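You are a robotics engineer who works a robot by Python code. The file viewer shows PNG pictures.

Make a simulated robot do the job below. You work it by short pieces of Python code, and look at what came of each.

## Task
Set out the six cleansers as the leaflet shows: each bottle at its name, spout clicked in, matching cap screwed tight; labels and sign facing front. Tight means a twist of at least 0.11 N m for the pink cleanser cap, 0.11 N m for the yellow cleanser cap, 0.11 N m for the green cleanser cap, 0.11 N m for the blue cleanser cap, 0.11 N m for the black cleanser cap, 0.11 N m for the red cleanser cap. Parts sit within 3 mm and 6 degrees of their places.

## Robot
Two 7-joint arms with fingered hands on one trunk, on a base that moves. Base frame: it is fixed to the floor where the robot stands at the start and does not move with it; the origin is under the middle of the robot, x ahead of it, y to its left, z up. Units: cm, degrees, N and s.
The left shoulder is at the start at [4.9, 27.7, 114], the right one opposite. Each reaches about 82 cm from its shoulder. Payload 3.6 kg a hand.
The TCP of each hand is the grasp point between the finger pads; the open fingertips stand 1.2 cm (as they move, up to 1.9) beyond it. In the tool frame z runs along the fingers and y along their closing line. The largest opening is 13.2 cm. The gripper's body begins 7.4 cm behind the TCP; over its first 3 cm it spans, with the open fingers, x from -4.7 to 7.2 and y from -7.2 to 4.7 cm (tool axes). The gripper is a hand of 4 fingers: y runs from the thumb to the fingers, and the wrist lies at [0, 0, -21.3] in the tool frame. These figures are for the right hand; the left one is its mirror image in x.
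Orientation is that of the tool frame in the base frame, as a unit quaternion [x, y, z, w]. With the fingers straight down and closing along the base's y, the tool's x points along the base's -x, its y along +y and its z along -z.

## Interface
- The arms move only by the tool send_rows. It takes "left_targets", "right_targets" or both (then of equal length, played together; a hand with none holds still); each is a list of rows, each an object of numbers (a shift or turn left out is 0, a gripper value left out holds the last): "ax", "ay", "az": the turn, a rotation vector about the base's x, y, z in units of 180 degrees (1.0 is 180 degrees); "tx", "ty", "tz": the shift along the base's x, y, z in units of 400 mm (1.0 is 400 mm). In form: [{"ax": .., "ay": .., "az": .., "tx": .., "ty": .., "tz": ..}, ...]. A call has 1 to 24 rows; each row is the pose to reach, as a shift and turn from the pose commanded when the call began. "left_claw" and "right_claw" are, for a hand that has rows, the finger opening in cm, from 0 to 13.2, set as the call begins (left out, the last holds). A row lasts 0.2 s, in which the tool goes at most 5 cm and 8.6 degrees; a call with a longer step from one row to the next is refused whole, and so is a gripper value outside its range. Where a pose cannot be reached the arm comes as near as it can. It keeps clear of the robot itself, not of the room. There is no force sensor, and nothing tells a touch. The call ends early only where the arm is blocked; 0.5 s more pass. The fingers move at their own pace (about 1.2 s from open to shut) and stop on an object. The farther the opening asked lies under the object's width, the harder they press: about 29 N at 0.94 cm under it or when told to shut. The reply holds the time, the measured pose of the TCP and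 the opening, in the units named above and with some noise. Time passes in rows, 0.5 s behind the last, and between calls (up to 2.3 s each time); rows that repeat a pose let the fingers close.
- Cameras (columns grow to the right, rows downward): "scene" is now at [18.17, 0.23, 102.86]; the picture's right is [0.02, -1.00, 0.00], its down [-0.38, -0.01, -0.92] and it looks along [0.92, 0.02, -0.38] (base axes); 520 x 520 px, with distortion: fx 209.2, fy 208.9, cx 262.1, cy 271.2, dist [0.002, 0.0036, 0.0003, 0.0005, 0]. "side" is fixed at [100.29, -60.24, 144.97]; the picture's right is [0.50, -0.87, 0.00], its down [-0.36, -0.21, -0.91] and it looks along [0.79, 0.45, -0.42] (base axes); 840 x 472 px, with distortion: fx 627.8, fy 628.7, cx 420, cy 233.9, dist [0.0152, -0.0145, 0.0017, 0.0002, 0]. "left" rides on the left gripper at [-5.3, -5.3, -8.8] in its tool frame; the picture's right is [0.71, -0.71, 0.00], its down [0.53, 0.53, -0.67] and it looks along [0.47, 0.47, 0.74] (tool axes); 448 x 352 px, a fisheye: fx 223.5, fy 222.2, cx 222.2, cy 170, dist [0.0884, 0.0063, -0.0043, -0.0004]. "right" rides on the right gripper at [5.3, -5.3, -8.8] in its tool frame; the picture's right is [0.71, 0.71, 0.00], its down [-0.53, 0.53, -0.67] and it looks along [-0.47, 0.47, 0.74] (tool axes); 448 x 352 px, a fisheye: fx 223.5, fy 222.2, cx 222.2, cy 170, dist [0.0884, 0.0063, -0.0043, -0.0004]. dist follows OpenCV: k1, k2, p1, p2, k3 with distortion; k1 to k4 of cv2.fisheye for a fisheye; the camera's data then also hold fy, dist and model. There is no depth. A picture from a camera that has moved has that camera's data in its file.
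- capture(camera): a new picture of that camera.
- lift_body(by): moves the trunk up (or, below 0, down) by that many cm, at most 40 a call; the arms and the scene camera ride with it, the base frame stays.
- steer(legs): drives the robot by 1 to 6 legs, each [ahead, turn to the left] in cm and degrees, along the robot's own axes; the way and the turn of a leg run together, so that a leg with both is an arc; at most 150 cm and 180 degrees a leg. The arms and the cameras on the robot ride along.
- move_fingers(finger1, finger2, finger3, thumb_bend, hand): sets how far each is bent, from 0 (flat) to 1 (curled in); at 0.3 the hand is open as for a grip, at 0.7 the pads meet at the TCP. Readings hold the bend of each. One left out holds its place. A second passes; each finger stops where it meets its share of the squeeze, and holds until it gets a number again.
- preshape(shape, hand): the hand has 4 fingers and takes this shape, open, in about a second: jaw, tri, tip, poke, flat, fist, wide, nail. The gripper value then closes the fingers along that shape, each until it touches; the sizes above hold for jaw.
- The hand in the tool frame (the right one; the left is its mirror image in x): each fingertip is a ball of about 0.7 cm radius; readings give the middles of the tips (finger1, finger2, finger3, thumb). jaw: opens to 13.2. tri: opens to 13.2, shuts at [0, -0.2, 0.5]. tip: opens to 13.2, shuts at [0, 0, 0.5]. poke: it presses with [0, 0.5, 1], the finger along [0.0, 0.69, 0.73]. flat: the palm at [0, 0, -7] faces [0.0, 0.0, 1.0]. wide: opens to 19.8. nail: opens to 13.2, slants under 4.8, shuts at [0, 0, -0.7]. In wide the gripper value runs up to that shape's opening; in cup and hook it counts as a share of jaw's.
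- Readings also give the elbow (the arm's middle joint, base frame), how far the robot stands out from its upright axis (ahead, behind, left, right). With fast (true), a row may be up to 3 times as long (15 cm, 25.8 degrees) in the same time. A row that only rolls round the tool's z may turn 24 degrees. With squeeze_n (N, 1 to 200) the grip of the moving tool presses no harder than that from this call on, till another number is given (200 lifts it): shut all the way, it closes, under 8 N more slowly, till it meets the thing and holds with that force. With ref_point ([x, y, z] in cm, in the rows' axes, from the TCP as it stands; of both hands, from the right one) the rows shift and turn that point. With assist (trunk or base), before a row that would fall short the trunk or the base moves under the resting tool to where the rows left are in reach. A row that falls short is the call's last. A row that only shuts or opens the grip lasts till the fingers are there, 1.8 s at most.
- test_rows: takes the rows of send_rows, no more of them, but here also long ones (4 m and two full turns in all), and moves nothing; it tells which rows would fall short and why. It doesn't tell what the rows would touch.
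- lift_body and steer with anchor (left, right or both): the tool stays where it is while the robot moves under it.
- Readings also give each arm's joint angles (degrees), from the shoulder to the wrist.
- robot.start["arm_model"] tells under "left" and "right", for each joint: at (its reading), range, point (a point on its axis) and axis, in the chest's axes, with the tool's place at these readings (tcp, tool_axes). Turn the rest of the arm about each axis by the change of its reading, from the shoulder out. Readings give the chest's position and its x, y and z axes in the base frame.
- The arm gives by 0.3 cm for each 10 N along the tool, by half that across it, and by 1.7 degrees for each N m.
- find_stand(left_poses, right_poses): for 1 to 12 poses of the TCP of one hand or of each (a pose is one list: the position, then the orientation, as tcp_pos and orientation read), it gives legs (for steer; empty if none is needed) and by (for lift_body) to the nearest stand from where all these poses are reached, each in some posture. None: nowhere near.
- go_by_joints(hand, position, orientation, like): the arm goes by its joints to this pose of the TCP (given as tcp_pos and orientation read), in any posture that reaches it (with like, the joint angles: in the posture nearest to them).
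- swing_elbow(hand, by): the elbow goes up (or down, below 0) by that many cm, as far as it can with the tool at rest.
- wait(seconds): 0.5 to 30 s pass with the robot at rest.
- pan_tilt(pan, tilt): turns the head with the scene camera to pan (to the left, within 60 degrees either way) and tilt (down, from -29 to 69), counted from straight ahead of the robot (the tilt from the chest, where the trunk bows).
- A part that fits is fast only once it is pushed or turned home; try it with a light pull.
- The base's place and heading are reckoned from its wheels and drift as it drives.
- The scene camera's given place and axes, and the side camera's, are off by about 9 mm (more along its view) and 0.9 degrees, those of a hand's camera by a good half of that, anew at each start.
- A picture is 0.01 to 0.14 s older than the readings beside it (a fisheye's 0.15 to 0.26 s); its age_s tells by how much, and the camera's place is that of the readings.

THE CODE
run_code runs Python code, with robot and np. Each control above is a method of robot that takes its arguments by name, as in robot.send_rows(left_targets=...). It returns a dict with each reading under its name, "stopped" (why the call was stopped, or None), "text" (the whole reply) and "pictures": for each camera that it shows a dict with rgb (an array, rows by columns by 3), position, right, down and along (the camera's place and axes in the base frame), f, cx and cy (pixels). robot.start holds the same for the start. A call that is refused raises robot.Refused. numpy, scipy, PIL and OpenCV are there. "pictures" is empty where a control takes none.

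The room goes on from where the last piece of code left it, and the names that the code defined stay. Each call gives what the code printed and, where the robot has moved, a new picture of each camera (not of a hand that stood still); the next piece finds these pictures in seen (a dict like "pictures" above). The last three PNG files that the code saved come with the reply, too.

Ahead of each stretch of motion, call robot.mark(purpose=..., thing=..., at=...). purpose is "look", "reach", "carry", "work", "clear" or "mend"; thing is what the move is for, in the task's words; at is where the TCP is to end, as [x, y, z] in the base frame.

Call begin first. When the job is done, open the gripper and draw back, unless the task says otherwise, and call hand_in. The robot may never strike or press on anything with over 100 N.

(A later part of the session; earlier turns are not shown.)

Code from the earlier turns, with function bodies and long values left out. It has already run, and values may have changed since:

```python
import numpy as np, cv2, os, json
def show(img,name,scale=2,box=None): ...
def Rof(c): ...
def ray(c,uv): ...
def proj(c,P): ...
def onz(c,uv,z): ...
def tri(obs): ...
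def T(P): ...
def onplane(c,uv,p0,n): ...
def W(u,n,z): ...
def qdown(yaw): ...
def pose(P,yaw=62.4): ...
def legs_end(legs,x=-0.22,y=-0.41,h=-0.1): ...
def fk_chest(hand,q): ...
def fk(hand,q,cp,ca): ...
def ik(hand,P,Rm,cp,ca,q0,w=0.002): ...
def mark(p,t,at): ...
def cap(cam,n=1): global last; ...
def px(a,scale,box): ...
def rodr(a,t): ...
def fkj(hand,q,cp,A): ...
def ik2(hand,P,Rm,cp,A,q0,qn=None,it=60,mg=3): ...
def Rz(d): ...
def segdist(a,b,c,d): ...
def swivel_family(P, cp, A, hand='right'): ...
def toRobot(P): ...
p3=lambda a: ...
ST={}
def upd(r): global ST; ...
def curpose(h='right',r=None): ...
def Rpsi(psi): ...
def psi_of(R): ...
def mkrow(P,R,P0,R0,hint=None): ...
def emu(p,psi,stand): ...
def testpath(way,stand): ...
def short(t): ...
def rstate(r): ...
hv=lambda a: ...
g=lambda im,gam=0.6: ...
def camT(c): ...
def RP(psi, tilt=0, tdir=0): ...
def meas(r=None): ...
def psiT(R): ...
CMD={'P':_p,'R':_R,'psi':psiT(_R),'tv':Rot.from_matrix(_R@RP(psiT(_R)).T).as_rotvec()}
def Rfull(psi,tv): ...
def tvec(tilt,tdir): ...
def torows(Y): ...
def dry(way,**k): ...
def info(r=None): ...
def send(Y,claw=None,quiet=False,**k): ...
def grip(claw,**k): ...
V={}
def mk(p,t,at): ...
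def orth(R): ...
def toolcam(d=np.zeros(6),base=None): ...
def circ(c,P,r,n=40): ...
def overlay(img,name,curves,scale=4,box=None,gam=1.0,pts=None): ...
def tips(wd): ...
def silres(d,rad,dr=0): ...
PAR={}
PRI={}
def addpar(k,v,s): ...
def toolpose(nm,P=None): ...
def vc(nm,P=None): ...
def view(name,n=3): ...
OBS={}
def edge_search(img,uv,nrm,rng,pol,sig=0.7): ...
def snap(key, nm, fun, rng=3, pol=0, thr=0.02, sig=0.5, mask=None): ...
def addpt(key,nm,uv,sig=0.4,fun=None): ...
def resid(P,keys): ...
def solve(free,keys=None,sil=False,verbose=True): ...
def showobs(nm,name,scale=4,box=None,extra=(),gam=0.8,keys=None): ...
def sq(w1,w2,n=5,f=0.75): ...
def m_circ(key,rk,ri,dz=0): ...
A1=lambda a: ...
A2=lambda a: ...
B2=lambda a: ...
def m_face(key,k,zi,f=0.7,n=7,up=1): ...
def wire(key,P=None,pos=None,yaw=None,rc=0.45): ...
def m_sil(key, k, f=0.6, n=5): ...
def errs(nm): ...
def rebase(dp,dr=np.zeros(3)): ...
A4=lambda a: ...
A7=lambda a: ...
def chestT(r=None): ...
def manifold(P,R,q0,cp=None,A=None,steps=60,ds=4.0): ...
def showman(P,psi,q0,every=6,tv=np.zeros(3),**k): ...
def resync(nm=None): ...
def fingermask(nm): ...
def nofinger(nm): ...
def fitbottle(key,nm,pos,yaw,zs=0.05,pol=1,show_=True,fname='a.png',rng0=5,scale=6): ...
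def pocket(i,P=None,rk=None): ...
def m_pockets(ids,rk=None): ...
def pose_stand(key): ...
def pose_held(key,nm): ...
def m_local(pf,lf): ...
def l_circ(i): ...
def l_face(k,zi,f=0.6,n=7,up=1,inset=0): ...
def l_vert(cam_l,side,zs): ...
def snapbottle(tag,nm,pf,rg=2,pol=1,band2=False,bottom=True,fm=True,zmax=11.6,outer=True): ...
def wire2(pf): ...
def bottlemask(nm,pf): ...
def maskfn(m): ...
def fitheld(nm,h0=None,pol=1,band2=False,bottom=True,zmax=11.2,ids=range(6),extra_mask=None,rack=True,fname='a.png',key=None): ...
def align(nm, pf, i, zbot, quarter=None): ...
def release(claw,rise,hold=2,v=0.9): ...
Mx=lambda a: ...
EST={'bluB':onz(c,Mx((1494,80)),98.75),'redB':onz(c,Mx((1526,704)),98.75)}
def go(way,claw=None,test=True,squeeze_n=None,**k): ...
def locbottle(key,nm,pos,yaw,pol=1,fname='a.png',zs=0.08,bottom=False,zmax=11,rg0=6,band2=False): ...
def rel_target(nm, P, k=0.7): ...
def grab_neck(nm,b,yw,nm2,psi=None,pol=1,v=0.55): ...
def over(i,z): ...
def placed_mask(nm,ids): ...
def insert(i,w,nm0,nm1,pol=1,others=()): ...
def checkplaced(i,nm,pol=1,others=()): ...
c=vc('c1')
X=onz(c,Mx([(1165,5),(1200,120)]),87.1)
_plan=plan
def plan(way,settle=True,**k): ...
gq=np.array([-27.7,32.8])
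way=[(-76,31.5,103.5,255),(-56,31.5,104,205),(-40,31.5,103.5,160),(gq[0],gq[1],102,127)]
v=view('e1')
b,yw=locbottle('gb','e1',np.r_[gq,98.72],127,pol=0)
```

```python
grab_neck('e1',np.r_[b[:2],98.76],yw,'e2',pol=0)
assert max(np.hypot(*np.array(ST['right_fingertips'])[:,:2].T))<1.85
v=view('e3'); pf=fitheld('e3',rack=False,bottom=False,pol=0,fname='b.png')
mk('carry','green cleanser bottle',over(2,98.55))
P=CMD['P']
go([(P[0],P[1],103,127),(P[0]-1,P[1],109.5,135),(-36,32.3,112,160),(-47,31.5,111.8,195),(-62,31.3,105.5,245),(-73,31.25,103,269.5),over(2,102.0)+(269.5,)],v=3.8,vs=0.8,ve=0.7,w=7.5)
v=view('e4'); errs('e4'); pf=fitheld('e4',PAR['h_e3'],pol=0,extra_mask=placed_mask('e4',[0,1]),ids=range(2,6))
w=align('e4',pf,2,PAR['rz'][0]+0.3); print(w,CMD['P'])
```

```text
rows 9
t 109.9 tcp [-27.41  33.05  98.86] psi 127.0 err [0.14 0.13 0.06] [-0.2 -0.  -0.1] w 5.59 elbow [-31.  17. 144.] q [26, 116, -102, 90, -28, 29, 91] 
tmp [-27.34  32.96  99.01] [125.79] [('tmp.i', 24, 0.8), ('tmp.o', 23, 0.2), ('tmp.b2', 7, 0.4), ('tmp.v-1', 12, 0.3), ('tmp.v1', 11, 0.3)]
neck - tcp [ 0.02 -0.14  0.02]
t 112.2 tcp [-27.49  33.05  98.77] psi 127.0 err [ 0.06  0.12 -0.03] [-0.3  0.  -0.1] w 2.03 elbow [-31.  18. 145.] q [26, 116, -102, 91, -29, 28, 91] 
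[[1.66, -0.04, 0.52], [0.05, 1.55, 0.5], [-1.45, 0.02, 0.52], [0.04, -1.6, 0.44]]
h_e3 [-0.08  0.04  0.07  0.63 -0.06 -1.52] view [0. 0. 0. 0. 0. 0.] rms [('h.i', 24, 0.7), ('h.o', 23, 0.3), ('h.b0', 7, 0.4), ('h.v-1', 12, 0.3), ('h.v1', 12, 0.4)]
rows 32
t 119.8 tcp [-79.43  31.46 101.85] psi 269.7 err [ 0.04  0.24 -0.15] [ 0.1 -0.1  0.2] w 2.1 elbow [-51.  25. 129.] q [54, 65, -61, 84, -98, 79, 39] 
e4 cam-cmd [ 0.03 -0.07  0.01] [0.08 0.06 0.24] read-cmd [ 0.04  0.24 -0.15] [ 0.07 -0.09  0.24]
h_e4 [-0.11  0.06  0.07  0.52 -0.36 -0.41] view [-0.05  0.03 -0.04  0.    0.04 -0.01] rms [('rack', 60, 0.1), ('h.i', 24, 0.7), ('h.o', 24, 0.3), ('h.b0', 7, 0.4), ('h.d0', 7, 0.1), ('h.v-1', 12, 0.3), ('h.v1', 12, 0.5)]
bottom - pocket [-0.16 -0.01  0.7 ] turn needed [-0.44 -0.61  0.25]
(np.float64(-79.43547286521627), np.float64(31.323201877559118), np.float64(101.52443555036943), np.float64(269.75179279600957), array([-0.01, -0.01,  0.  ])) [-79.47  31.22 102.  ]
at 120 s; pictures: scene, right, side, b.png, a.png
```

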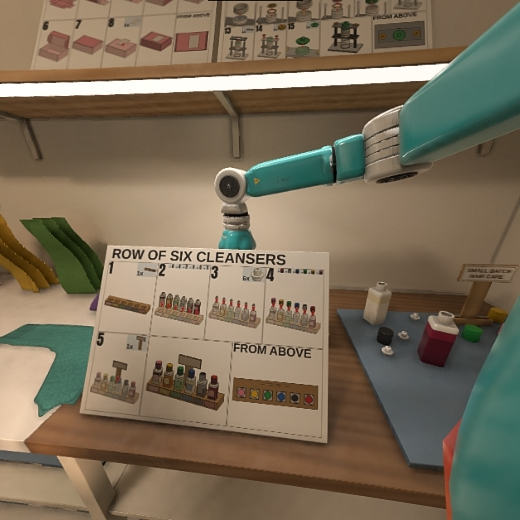

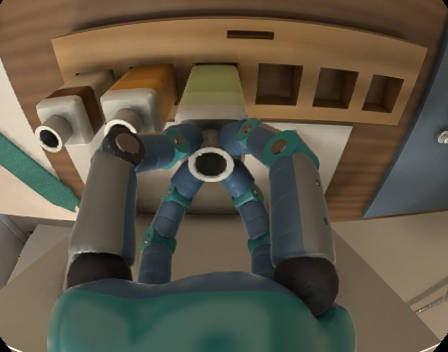

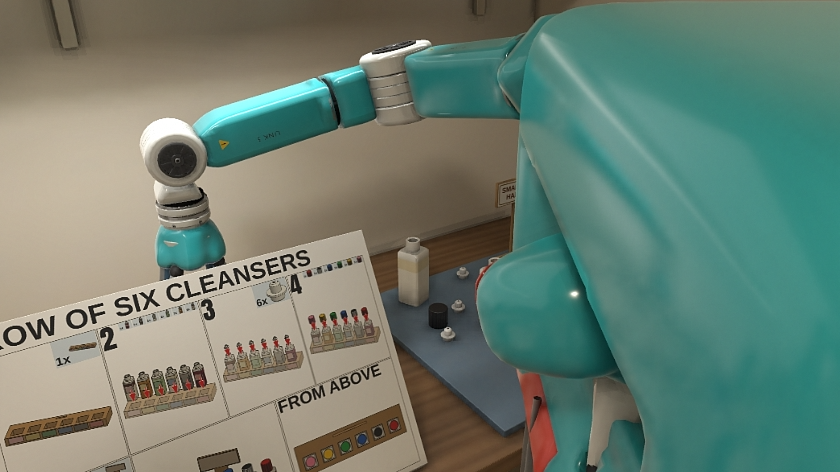

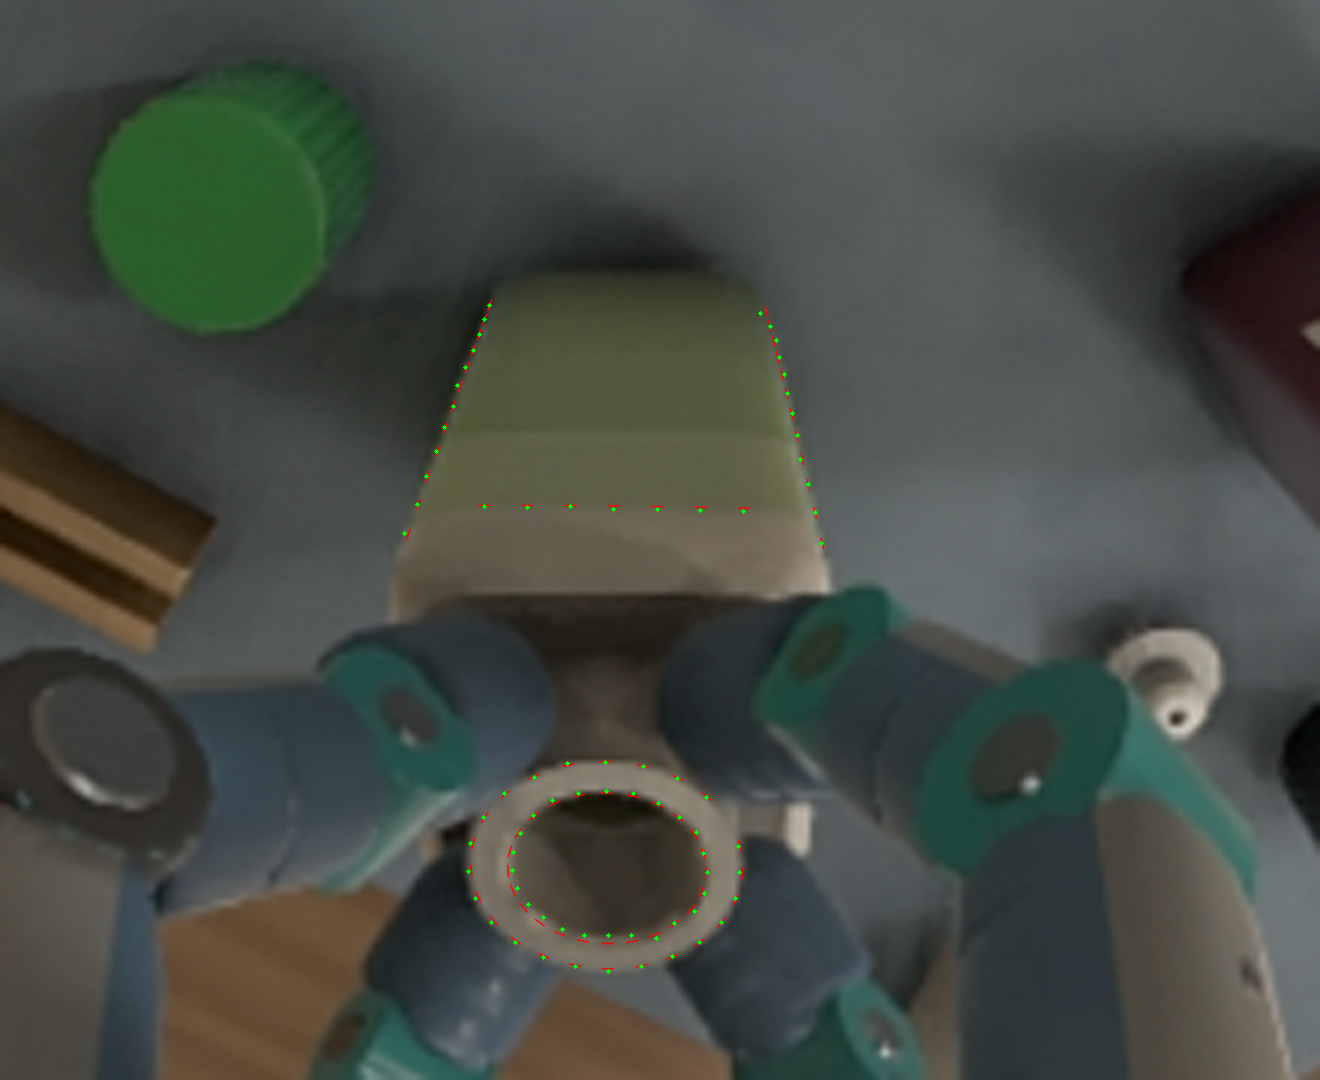

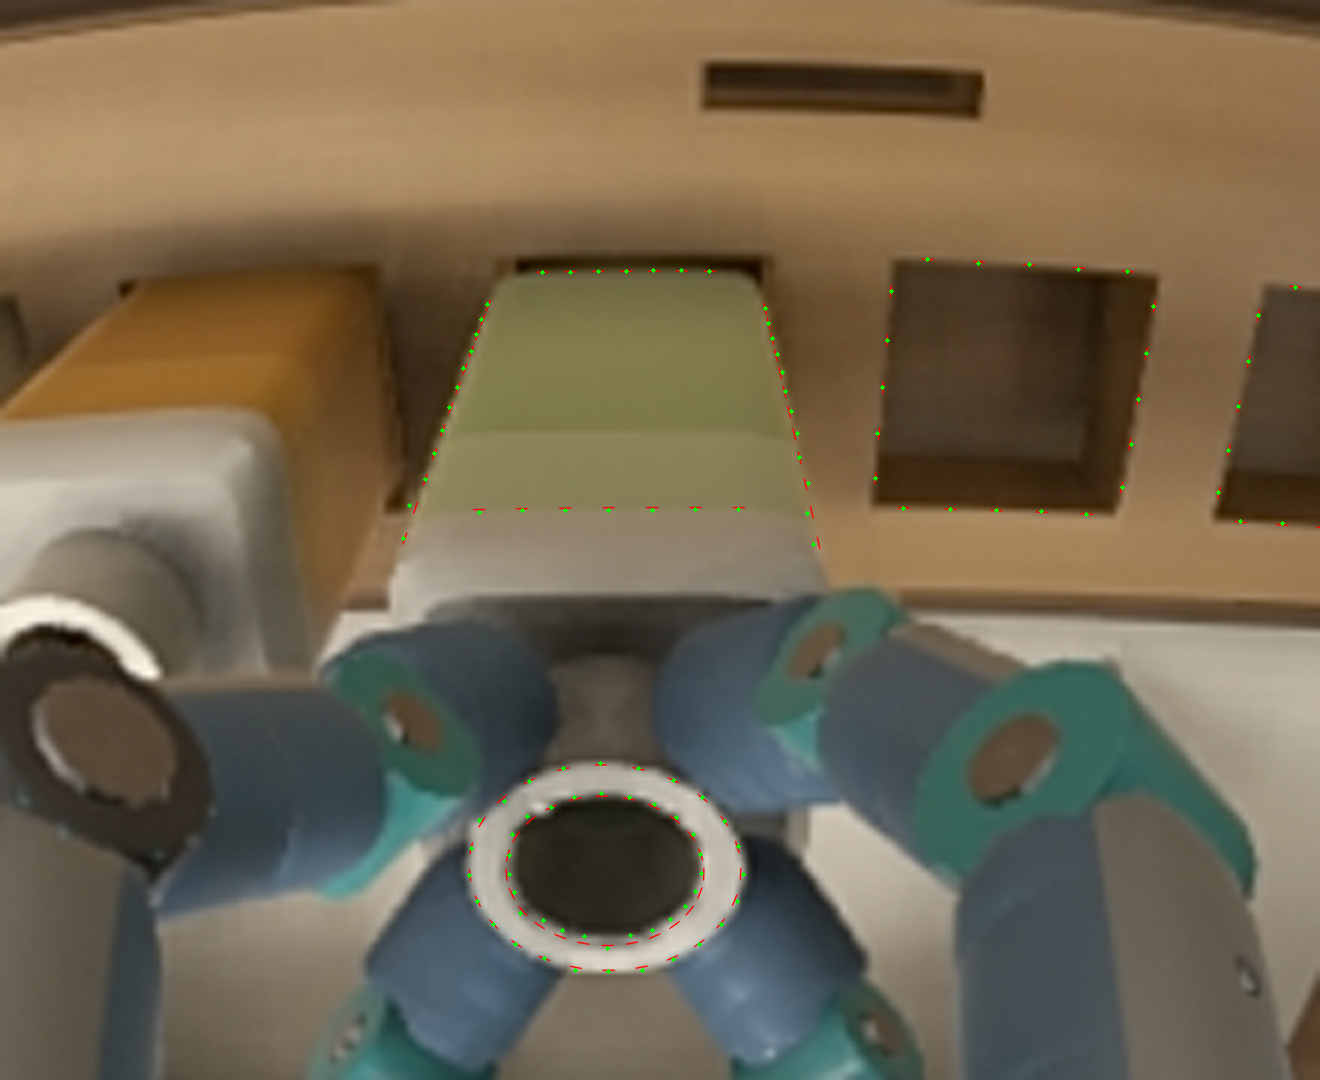

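```python
insert(2,w,'e4','e5',pol=0,others=[0,1])
def release_go(claw,way,rise=3.4,hold=2,**k):
    # open, rise straight, and flow on along the way
    y=np.r_[CMD['P'],CMD['psi'],CMD['tv']]
    way=[(y[0],y[1],y[2]+rise*0.6,y[3],y[4:]*0.5),(y[0]+np.sign(way[0][0]-y[0])*0.5,y[1],y[2]+rise,y[3])]+list(way)
    k.setdefault('vs',0.9); t=dry(way,**k)
    if not t.startswith('every'): raise RuntimeError(t)
    Y=plan(way,**k); Y=np.r_[[y+np.r_[0,0,0.04*(i+1),0,0,0,0] for i in range(hold)],Y]; print('rows',len(Y))
    return send(Y,claw)
bq=PAR['bb']
mk('reach','blue cleanser bottle',(bq[0],bq[1],98.7))
release_go(5.6,[(-70,32,103.8,245),(-55,34.5,104,180),(bq[0],bq[1],102,115.4)],v=4.5,ve=1.0,ks=0.5)
v=view('f1'); errs('f1'); b,yw=locbottle('bb','f1',np.r_[bq[:2],98.74],115.4,pol=0)
```

```text
rows 8
t 121.9 tcp [-79.35  31.41 100.44] psi 269.6 err [0.08 0.09 0.02] [-0.   0.1 -0.1] w 2.14 elbow [-52.  25. 128.] q [54, 63, -62, 81, -98, 79, 38] 
h_e5 [-0.08  0.06  0.1   0.33 -0.   -1.1 ] view [-0.06 -0.   -0.01 -0.    0.04  0.08] rms [('rack', 54, 0.1), ('h.i', 24, 0.8), ('h.o', 24, 0.2), ('h.b0', 7, 0.4), ('h.v-1', 12, 0.1), ('h.v1', 12, 0.2)]
neck top [-0.11  0.11 10.79] slip 0.024843674692822865 expected 10.799999999999999
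rows 6
t 123.6 tcp [-79.51  31.43  98.74] psi 269.6 err [-0.07  0.11  0.05] [ 0.   0.2 -0.1] w 2.12 elbow [-52.  25. 128.] q [52, 62, -62, 80, -99, 77, 37] 
rows 26
t 130.8 tcp [-42.05  38.58 101.93] psi 115.5 err [-0.03  0.07 -0.07] [-0.2  0.1  0.1] w 5.66 elbow [-32.  19. 143.] q [17, 111, -66, 91, -60, 45, 142] 
f1 cam-cmd [-0.    0.09 -0.05] [-0.19  0.05  0.15] read-cmd [-0.03  0.07 -0.07] [-0.25  0.06  0.12]
bb [-42.04  38.82  98.76] [115.59] [('bb.i', 24, 0.5), ('bb.o', 22, 0.4), ('bb.b2', 7, 1.3), ('bb.v-1', 12, 0.2), ('bb.v1', 12, 0.2)]
at 131 s; pictures: scene, right, side, b.png, a.png
```

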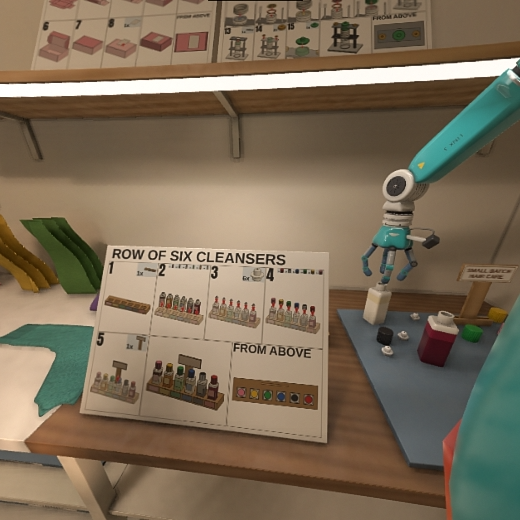

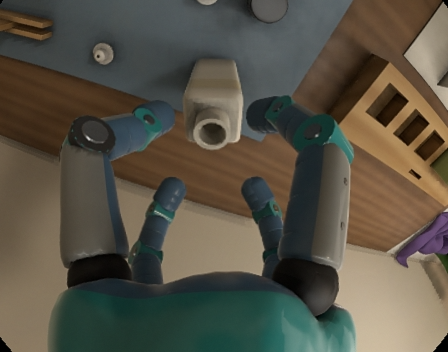

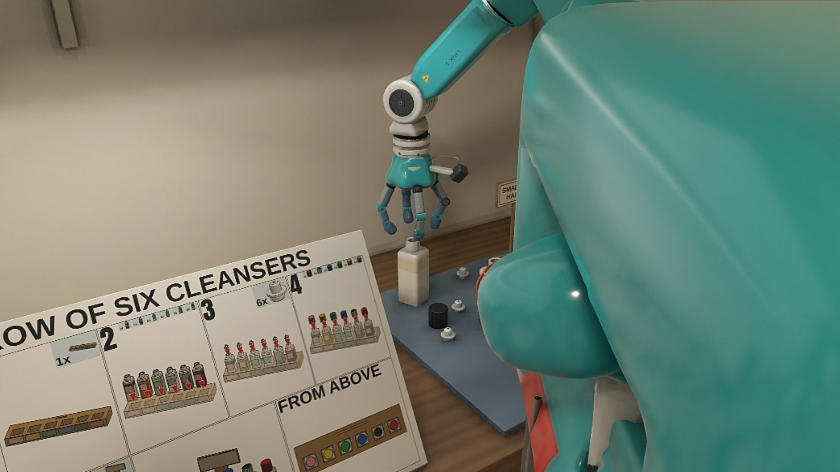

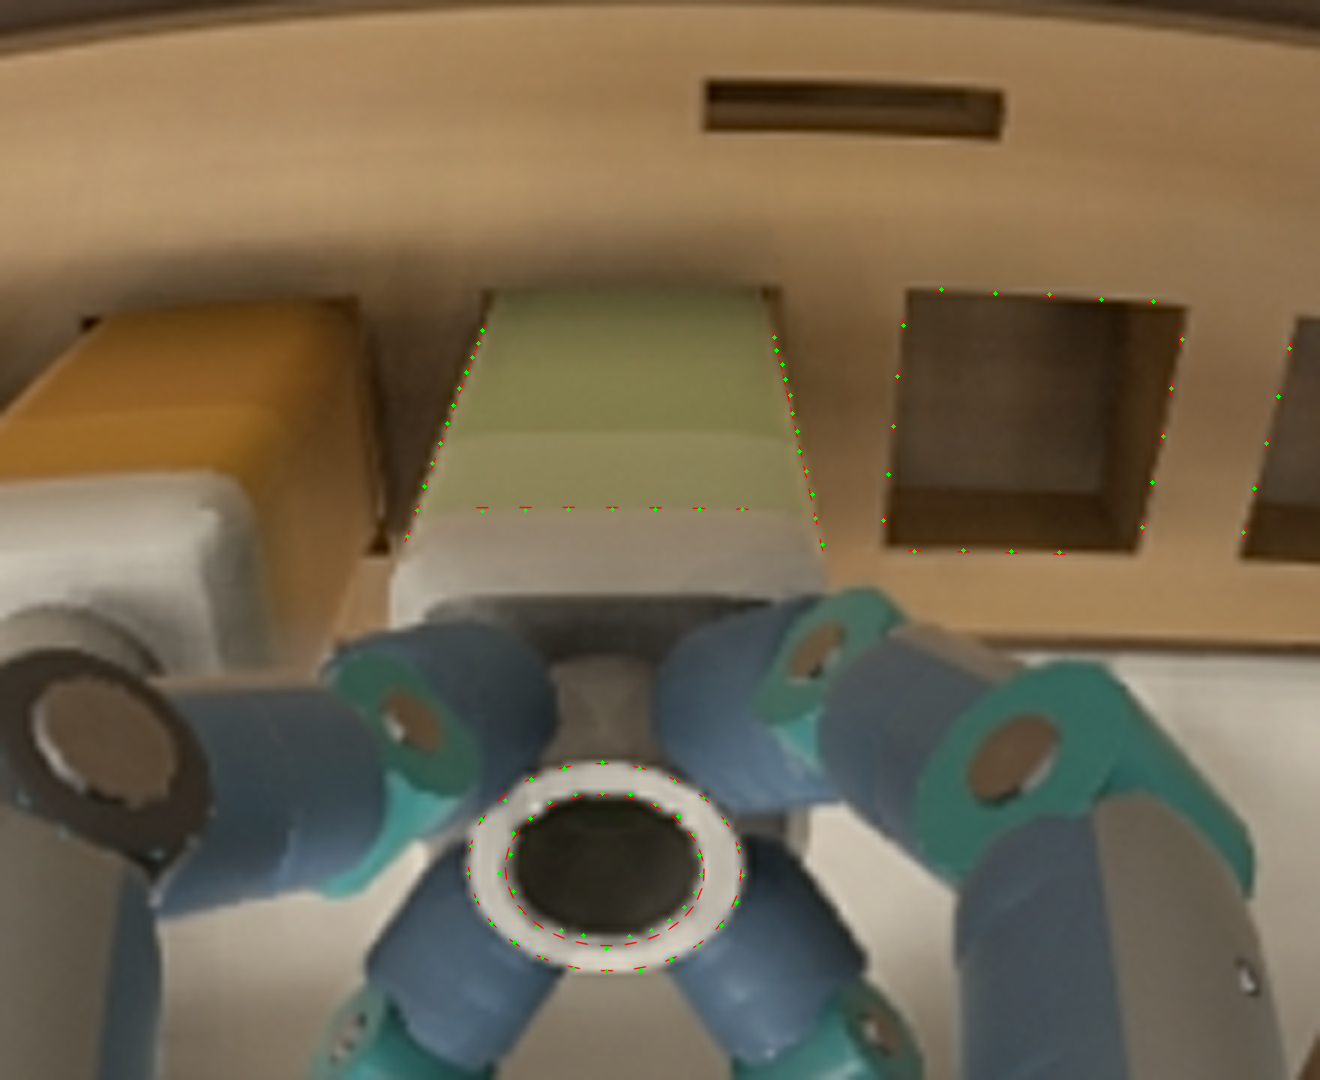

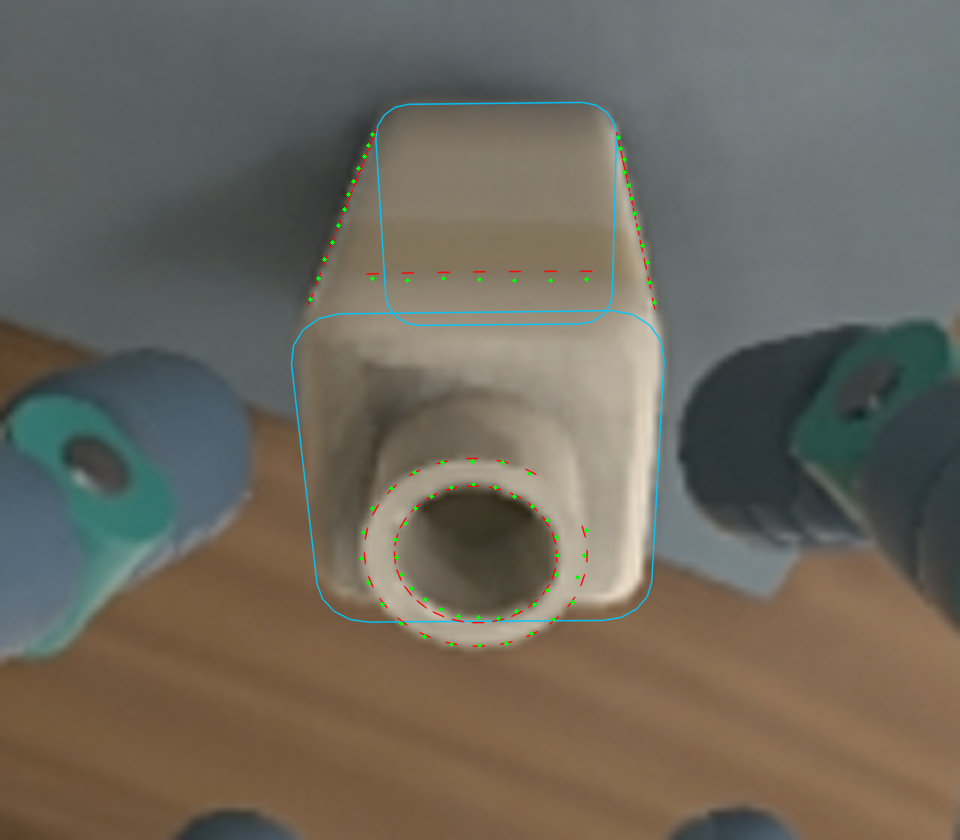

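```python
_snapbottle=snapbottle; SKIPBAND=True
def snapbottle(tag,nm,pf,*a,**k):
    _snapbottle(tag,nm,pf,*a,**k)
    if SKIPBAND:
        for kk in [kk for kk in OBS if kk[0]==nm and kk[1].startswith(tag+'.b')]: o=OBS[kk]; OBS[kk]=o[:4]+(3.0,)
b,yw=locbottle('bb','f1',np.r_[b[:2],98.74],115.5,pol=0,bottom=True,fname=None)
grab_neck('f1',np.r_[b[:2],98.76],115.5,'f2',pol=0)
assert max(np.hypot(*np.array(ST['right_fingertips'])[:,:2].T))<1.85
v=view('f3'); pf=fitheld('f3',rack=False,bottom=False,pol=0,fname=None)
mk('carry','blue cleanser bottle',over(3,98.55))
P=CMD['P']
go([(P[0]-0.3,P[1],101,120),(-45,36.5,103.5,170),(-51,32,103.5,245)],v=3.8,vs=0.8,w=8.2,settle=False)
show(cap('side',2),'a.png',6,(340,200,480,340))
```

```text
bb [-42.03  38.82  98.76] [115.18] [('bb.i', 24, 0.5), ('bb.o', 22, 0.4), ('bb.b2', 7, 1.3), ('bb.d2', 7, 0.4), ('bb.v-1', 12, 0.2), ('bb.v1', 12, 0.1)]
rows 9
t 132.7 tcp [-42.01  38.83  98.6 ] psi 115.5 err [ 0.02  0.07 -0.18] [-0.3 -0.   0. ] w 5.66 elbow [-33.  20. 140.] q [16, 106, -67, 88, -63, 43, 143] 
tmp [-41.95  38.87  98.81] [115.64] [('tmp.i', 24, 0.5), ('tmp.o', 24, 0.4), ('tmp.b2', 5, 1.0), ('tmp.v-1', 12, 0.1), ('tmp.v1', 10, 0.2)]
neck - tcp [-0.1  -0.1  -0.01]
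t 134.8 tcp [-41.99  38.86  98.64] psi 115.5 err [ 0.04  0.1  -0.14] [-0.3 -0.   0. ] w 2.04 elbow [-33.  20. 140.] q [16, 106, -67, 88, -63, 43, 143] 
[[1.85, 0.07, 0.55], [-0.03, 1.57, 0.55], [-1.47, 0.04, 0.56], [0.04, -1.75, 0.5]]
Traceback (most recent call last):
  File "code71", line 9, in <module>
    assert max(np.hypot(*np.array(ST['right_fingertips'])[:,:2].T))<1.85
           ^^^^^^^^^^^^^^^^^^^^^^^^^^^^^^^^^^^^^^^^^^^^^^^^^^^^^^^^^^^^^
AssertionError
at 135 s; pictures: scene, right, side
```

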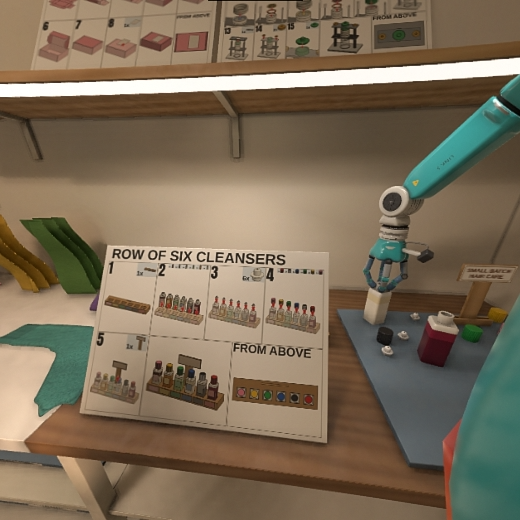

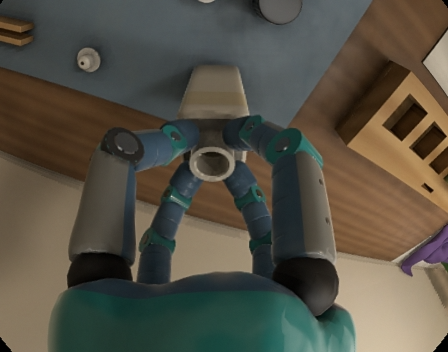

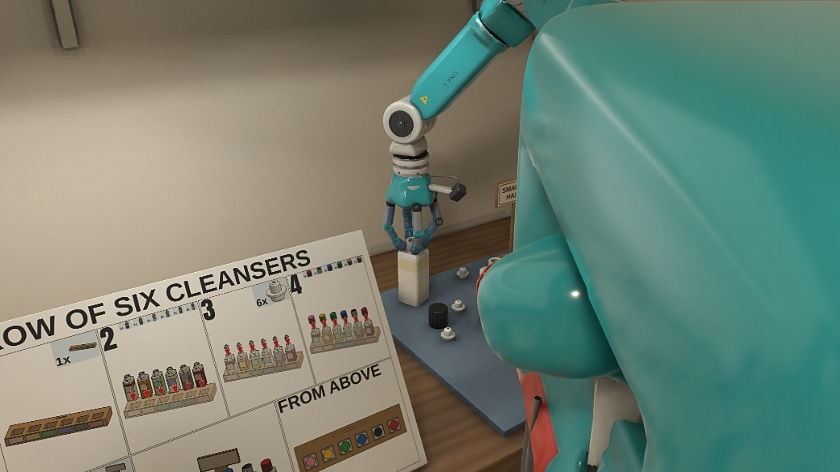

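```python
mk('carry','blue cleanser bottle',over(3,98.55))
P=CMD['P']
go([(P[0],P[1],P[2]+0.6,115.5),(P[0]-0.3,P[1],101,120),(-45,36.5,103.5,170),(-51,32,103.5,245)],v=3.8,vs=0.25,ks=0.6,w=8.2,settle=False); print(ST['right_fingertips'])
show(cap('side',2),'a.png',6,(340,200,480,340))
```

```text
rows 20
t 139.3 tcp [-50.93  32.09 103.56] psi 244.9 err [0.07 0.09 0.06] [-0.  -0.3 -0.1] w 2.01 elbow [-33.  19. 143.] q [20, 112, -58, 110, -79, 49, 42] 
[[1.63, 0.01, 0.5], [-0.06, 1.46, 0.49], [-1.36, 0.05, 0.43], [0.03, -1.61, 0.51]]
at 139 s; pictures: scene, right, side, a.png
```

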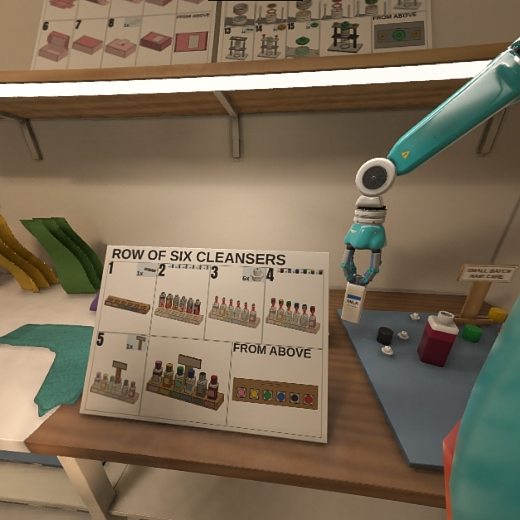

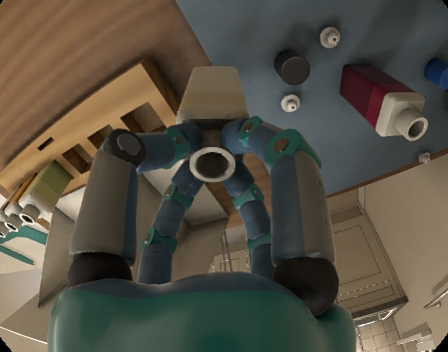

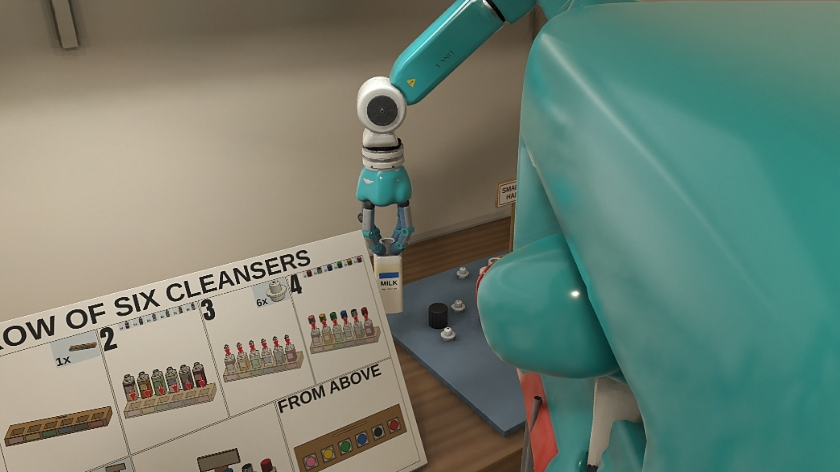

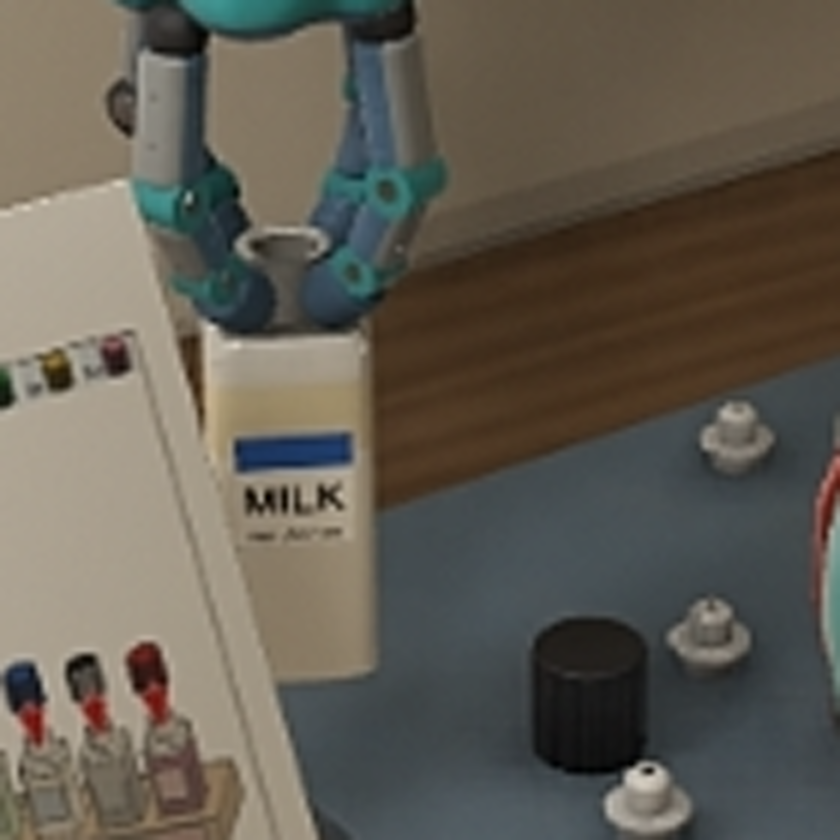

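```python
go([(-62,31.3,103.3,265),over(3,102.0)+(269.5,)],v=3.8,ve=0.7)
v=view('f4'); errs('f4'); pf=fitheld('f4',[-0.1,0.05,0.1,0.5,0,0],pol=0,extra_mask=placed_mask('f4',[0,1,2]),ids=range(3,6))
w=align('f4',pf,3,PAR['rz'][0]+0.3); print(w,CMD['P'])
```

```text
rows 12
t 142.2 tcp [-73.15  31.33 102.01] psi 269.4 err [0.12 0.15 0.01] [ 0.2 -0.3 -0.1] w 2.04 elbow [-46.  26. 131.] q [47, 75, -59, 94, -97, 76, 39] 
f4 cam-cmd [ 0.06 -0.02 -0.11] [ 0.15 -0.22 -0.16] read-cmd [0.12 0.15 0.01] [ 0.2  -0.28 -0.1 ]
h_f4 [ 0.04 -0.02  0.24  0.55  0.48 -1.57] view [-0.01 -0.01  0.01 -0.01  0.02  0.08] rms [('rack', 42, 0.2), ('h.i', 24, 0.6), ('h.o', 24, 0.2), ('h.b0', 7, 0.5), ('h.d0', 7, 0.1), ('h.v-1', 12, 0.1), ('h.v1', 12, 0.4)]
bottom - pocket [ 0.05 -0.02  0.8 ] turn needed [ 0.32 -0.35  1.71]
(np.float64(-73.38718614790733), np.float64(31.126238661747106), np.float64(101.41986929432682), np.float64(271.21351309350905), array([ 0.01, -0.01, -0.  ])) [-73.26  31.17 102.  ]
at 142 s; pictures: scene, right, side, a.png
```

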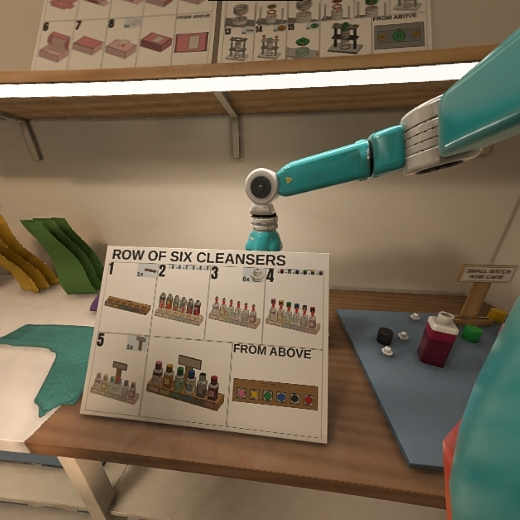

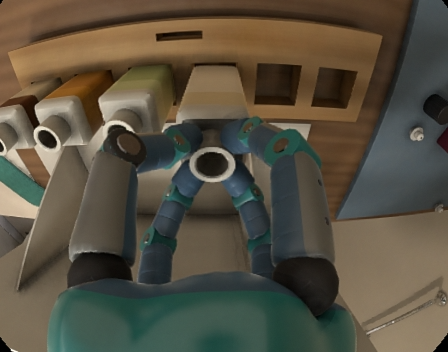

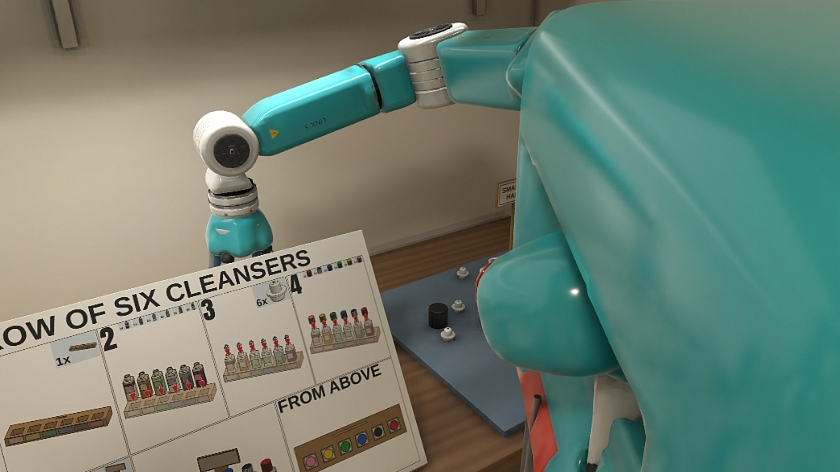

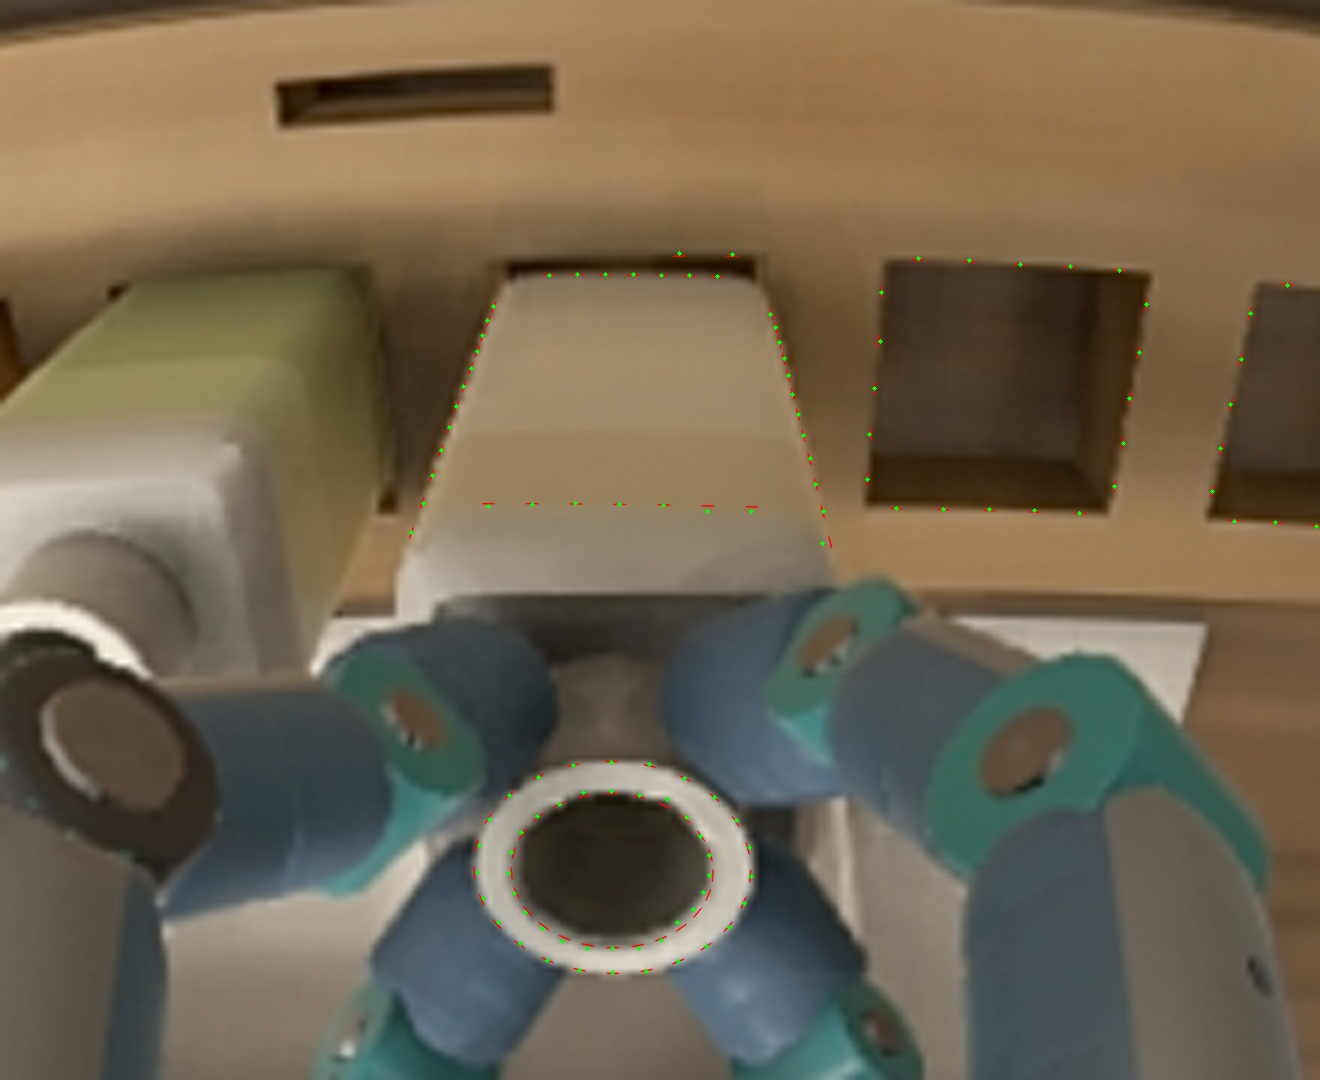

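```python
w=(w[0]+0.03,w[1],w[2],270.8,w[4])
insert(3,w,'f4','f5',pol=0,others=[0,1,2])
mk('clear','blue cleanser bottle',over(3,103.2))
P=CMD['P']; y=np.r_[CMD['P'],CMD['psi'],CMD['tv']]
Y=plan([(P[0],P[1],101,CMD['psi']),(P[0]+0.3,P[1]+0.6,103.3,CMD['psi'])],v=2,vs=0.9); send(np.r_[[y+np.r_[0,0,0.04*(i+1),0,0,0,0] for i in range(2)],Y],5.6)
view('f6'); show(g(V['f6']['rgb'],.8),'a.png',4,(0,0,448,220))
```

```text
rows 9
t 144.5 tcp [-73.3   31.39 100.07] psi 270.9 err [ 0.06  0.27 -0.25] [0.  0.  0.1] w 2.07 elbow [-46.  25. 130.] q [46, 73, -60, 92, -99, 75, 38] 
h_f5 [ 0.05 -0.01  0.23  0.06  0.95 -2.35] view [-0.08 -0.07  0.02 -0.02  0.01 -0.02] rms [('rack', 30, 0.1), ('h.i', 24, 0.7), ('h.o', 24, 0.2), ('h.b0', 7, 0.6), ('h.v-1', 12, 0.1), ('h.v1', 12, 0.1)]
neck top [-0.13  0.16 10.73] slip -0.006030293963309147 expected 10.799999999999999
rows 6
t 146.2 tcp [-73.28  31.22  98.7 ] psi 270.9 err [0.07 0.09 0.05] [0.  0.  0.1] w 2.06 elbow [-46.  25. 129.] q [45, 72, -60, 91, -100, 74, 38] 
t 149.1 tcp [-73.1   31.84 103.2 ] psi 270.9 err [-0.04  0.11 -0.1 ] [ 0.4 -0.3  0.1] w 5.54 elbow [-46.  25. 131.] q [48, 76, -58, 94, -96, 78, 37]
at 149 s; pictures: scene, right, side, b.png, a.png
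```

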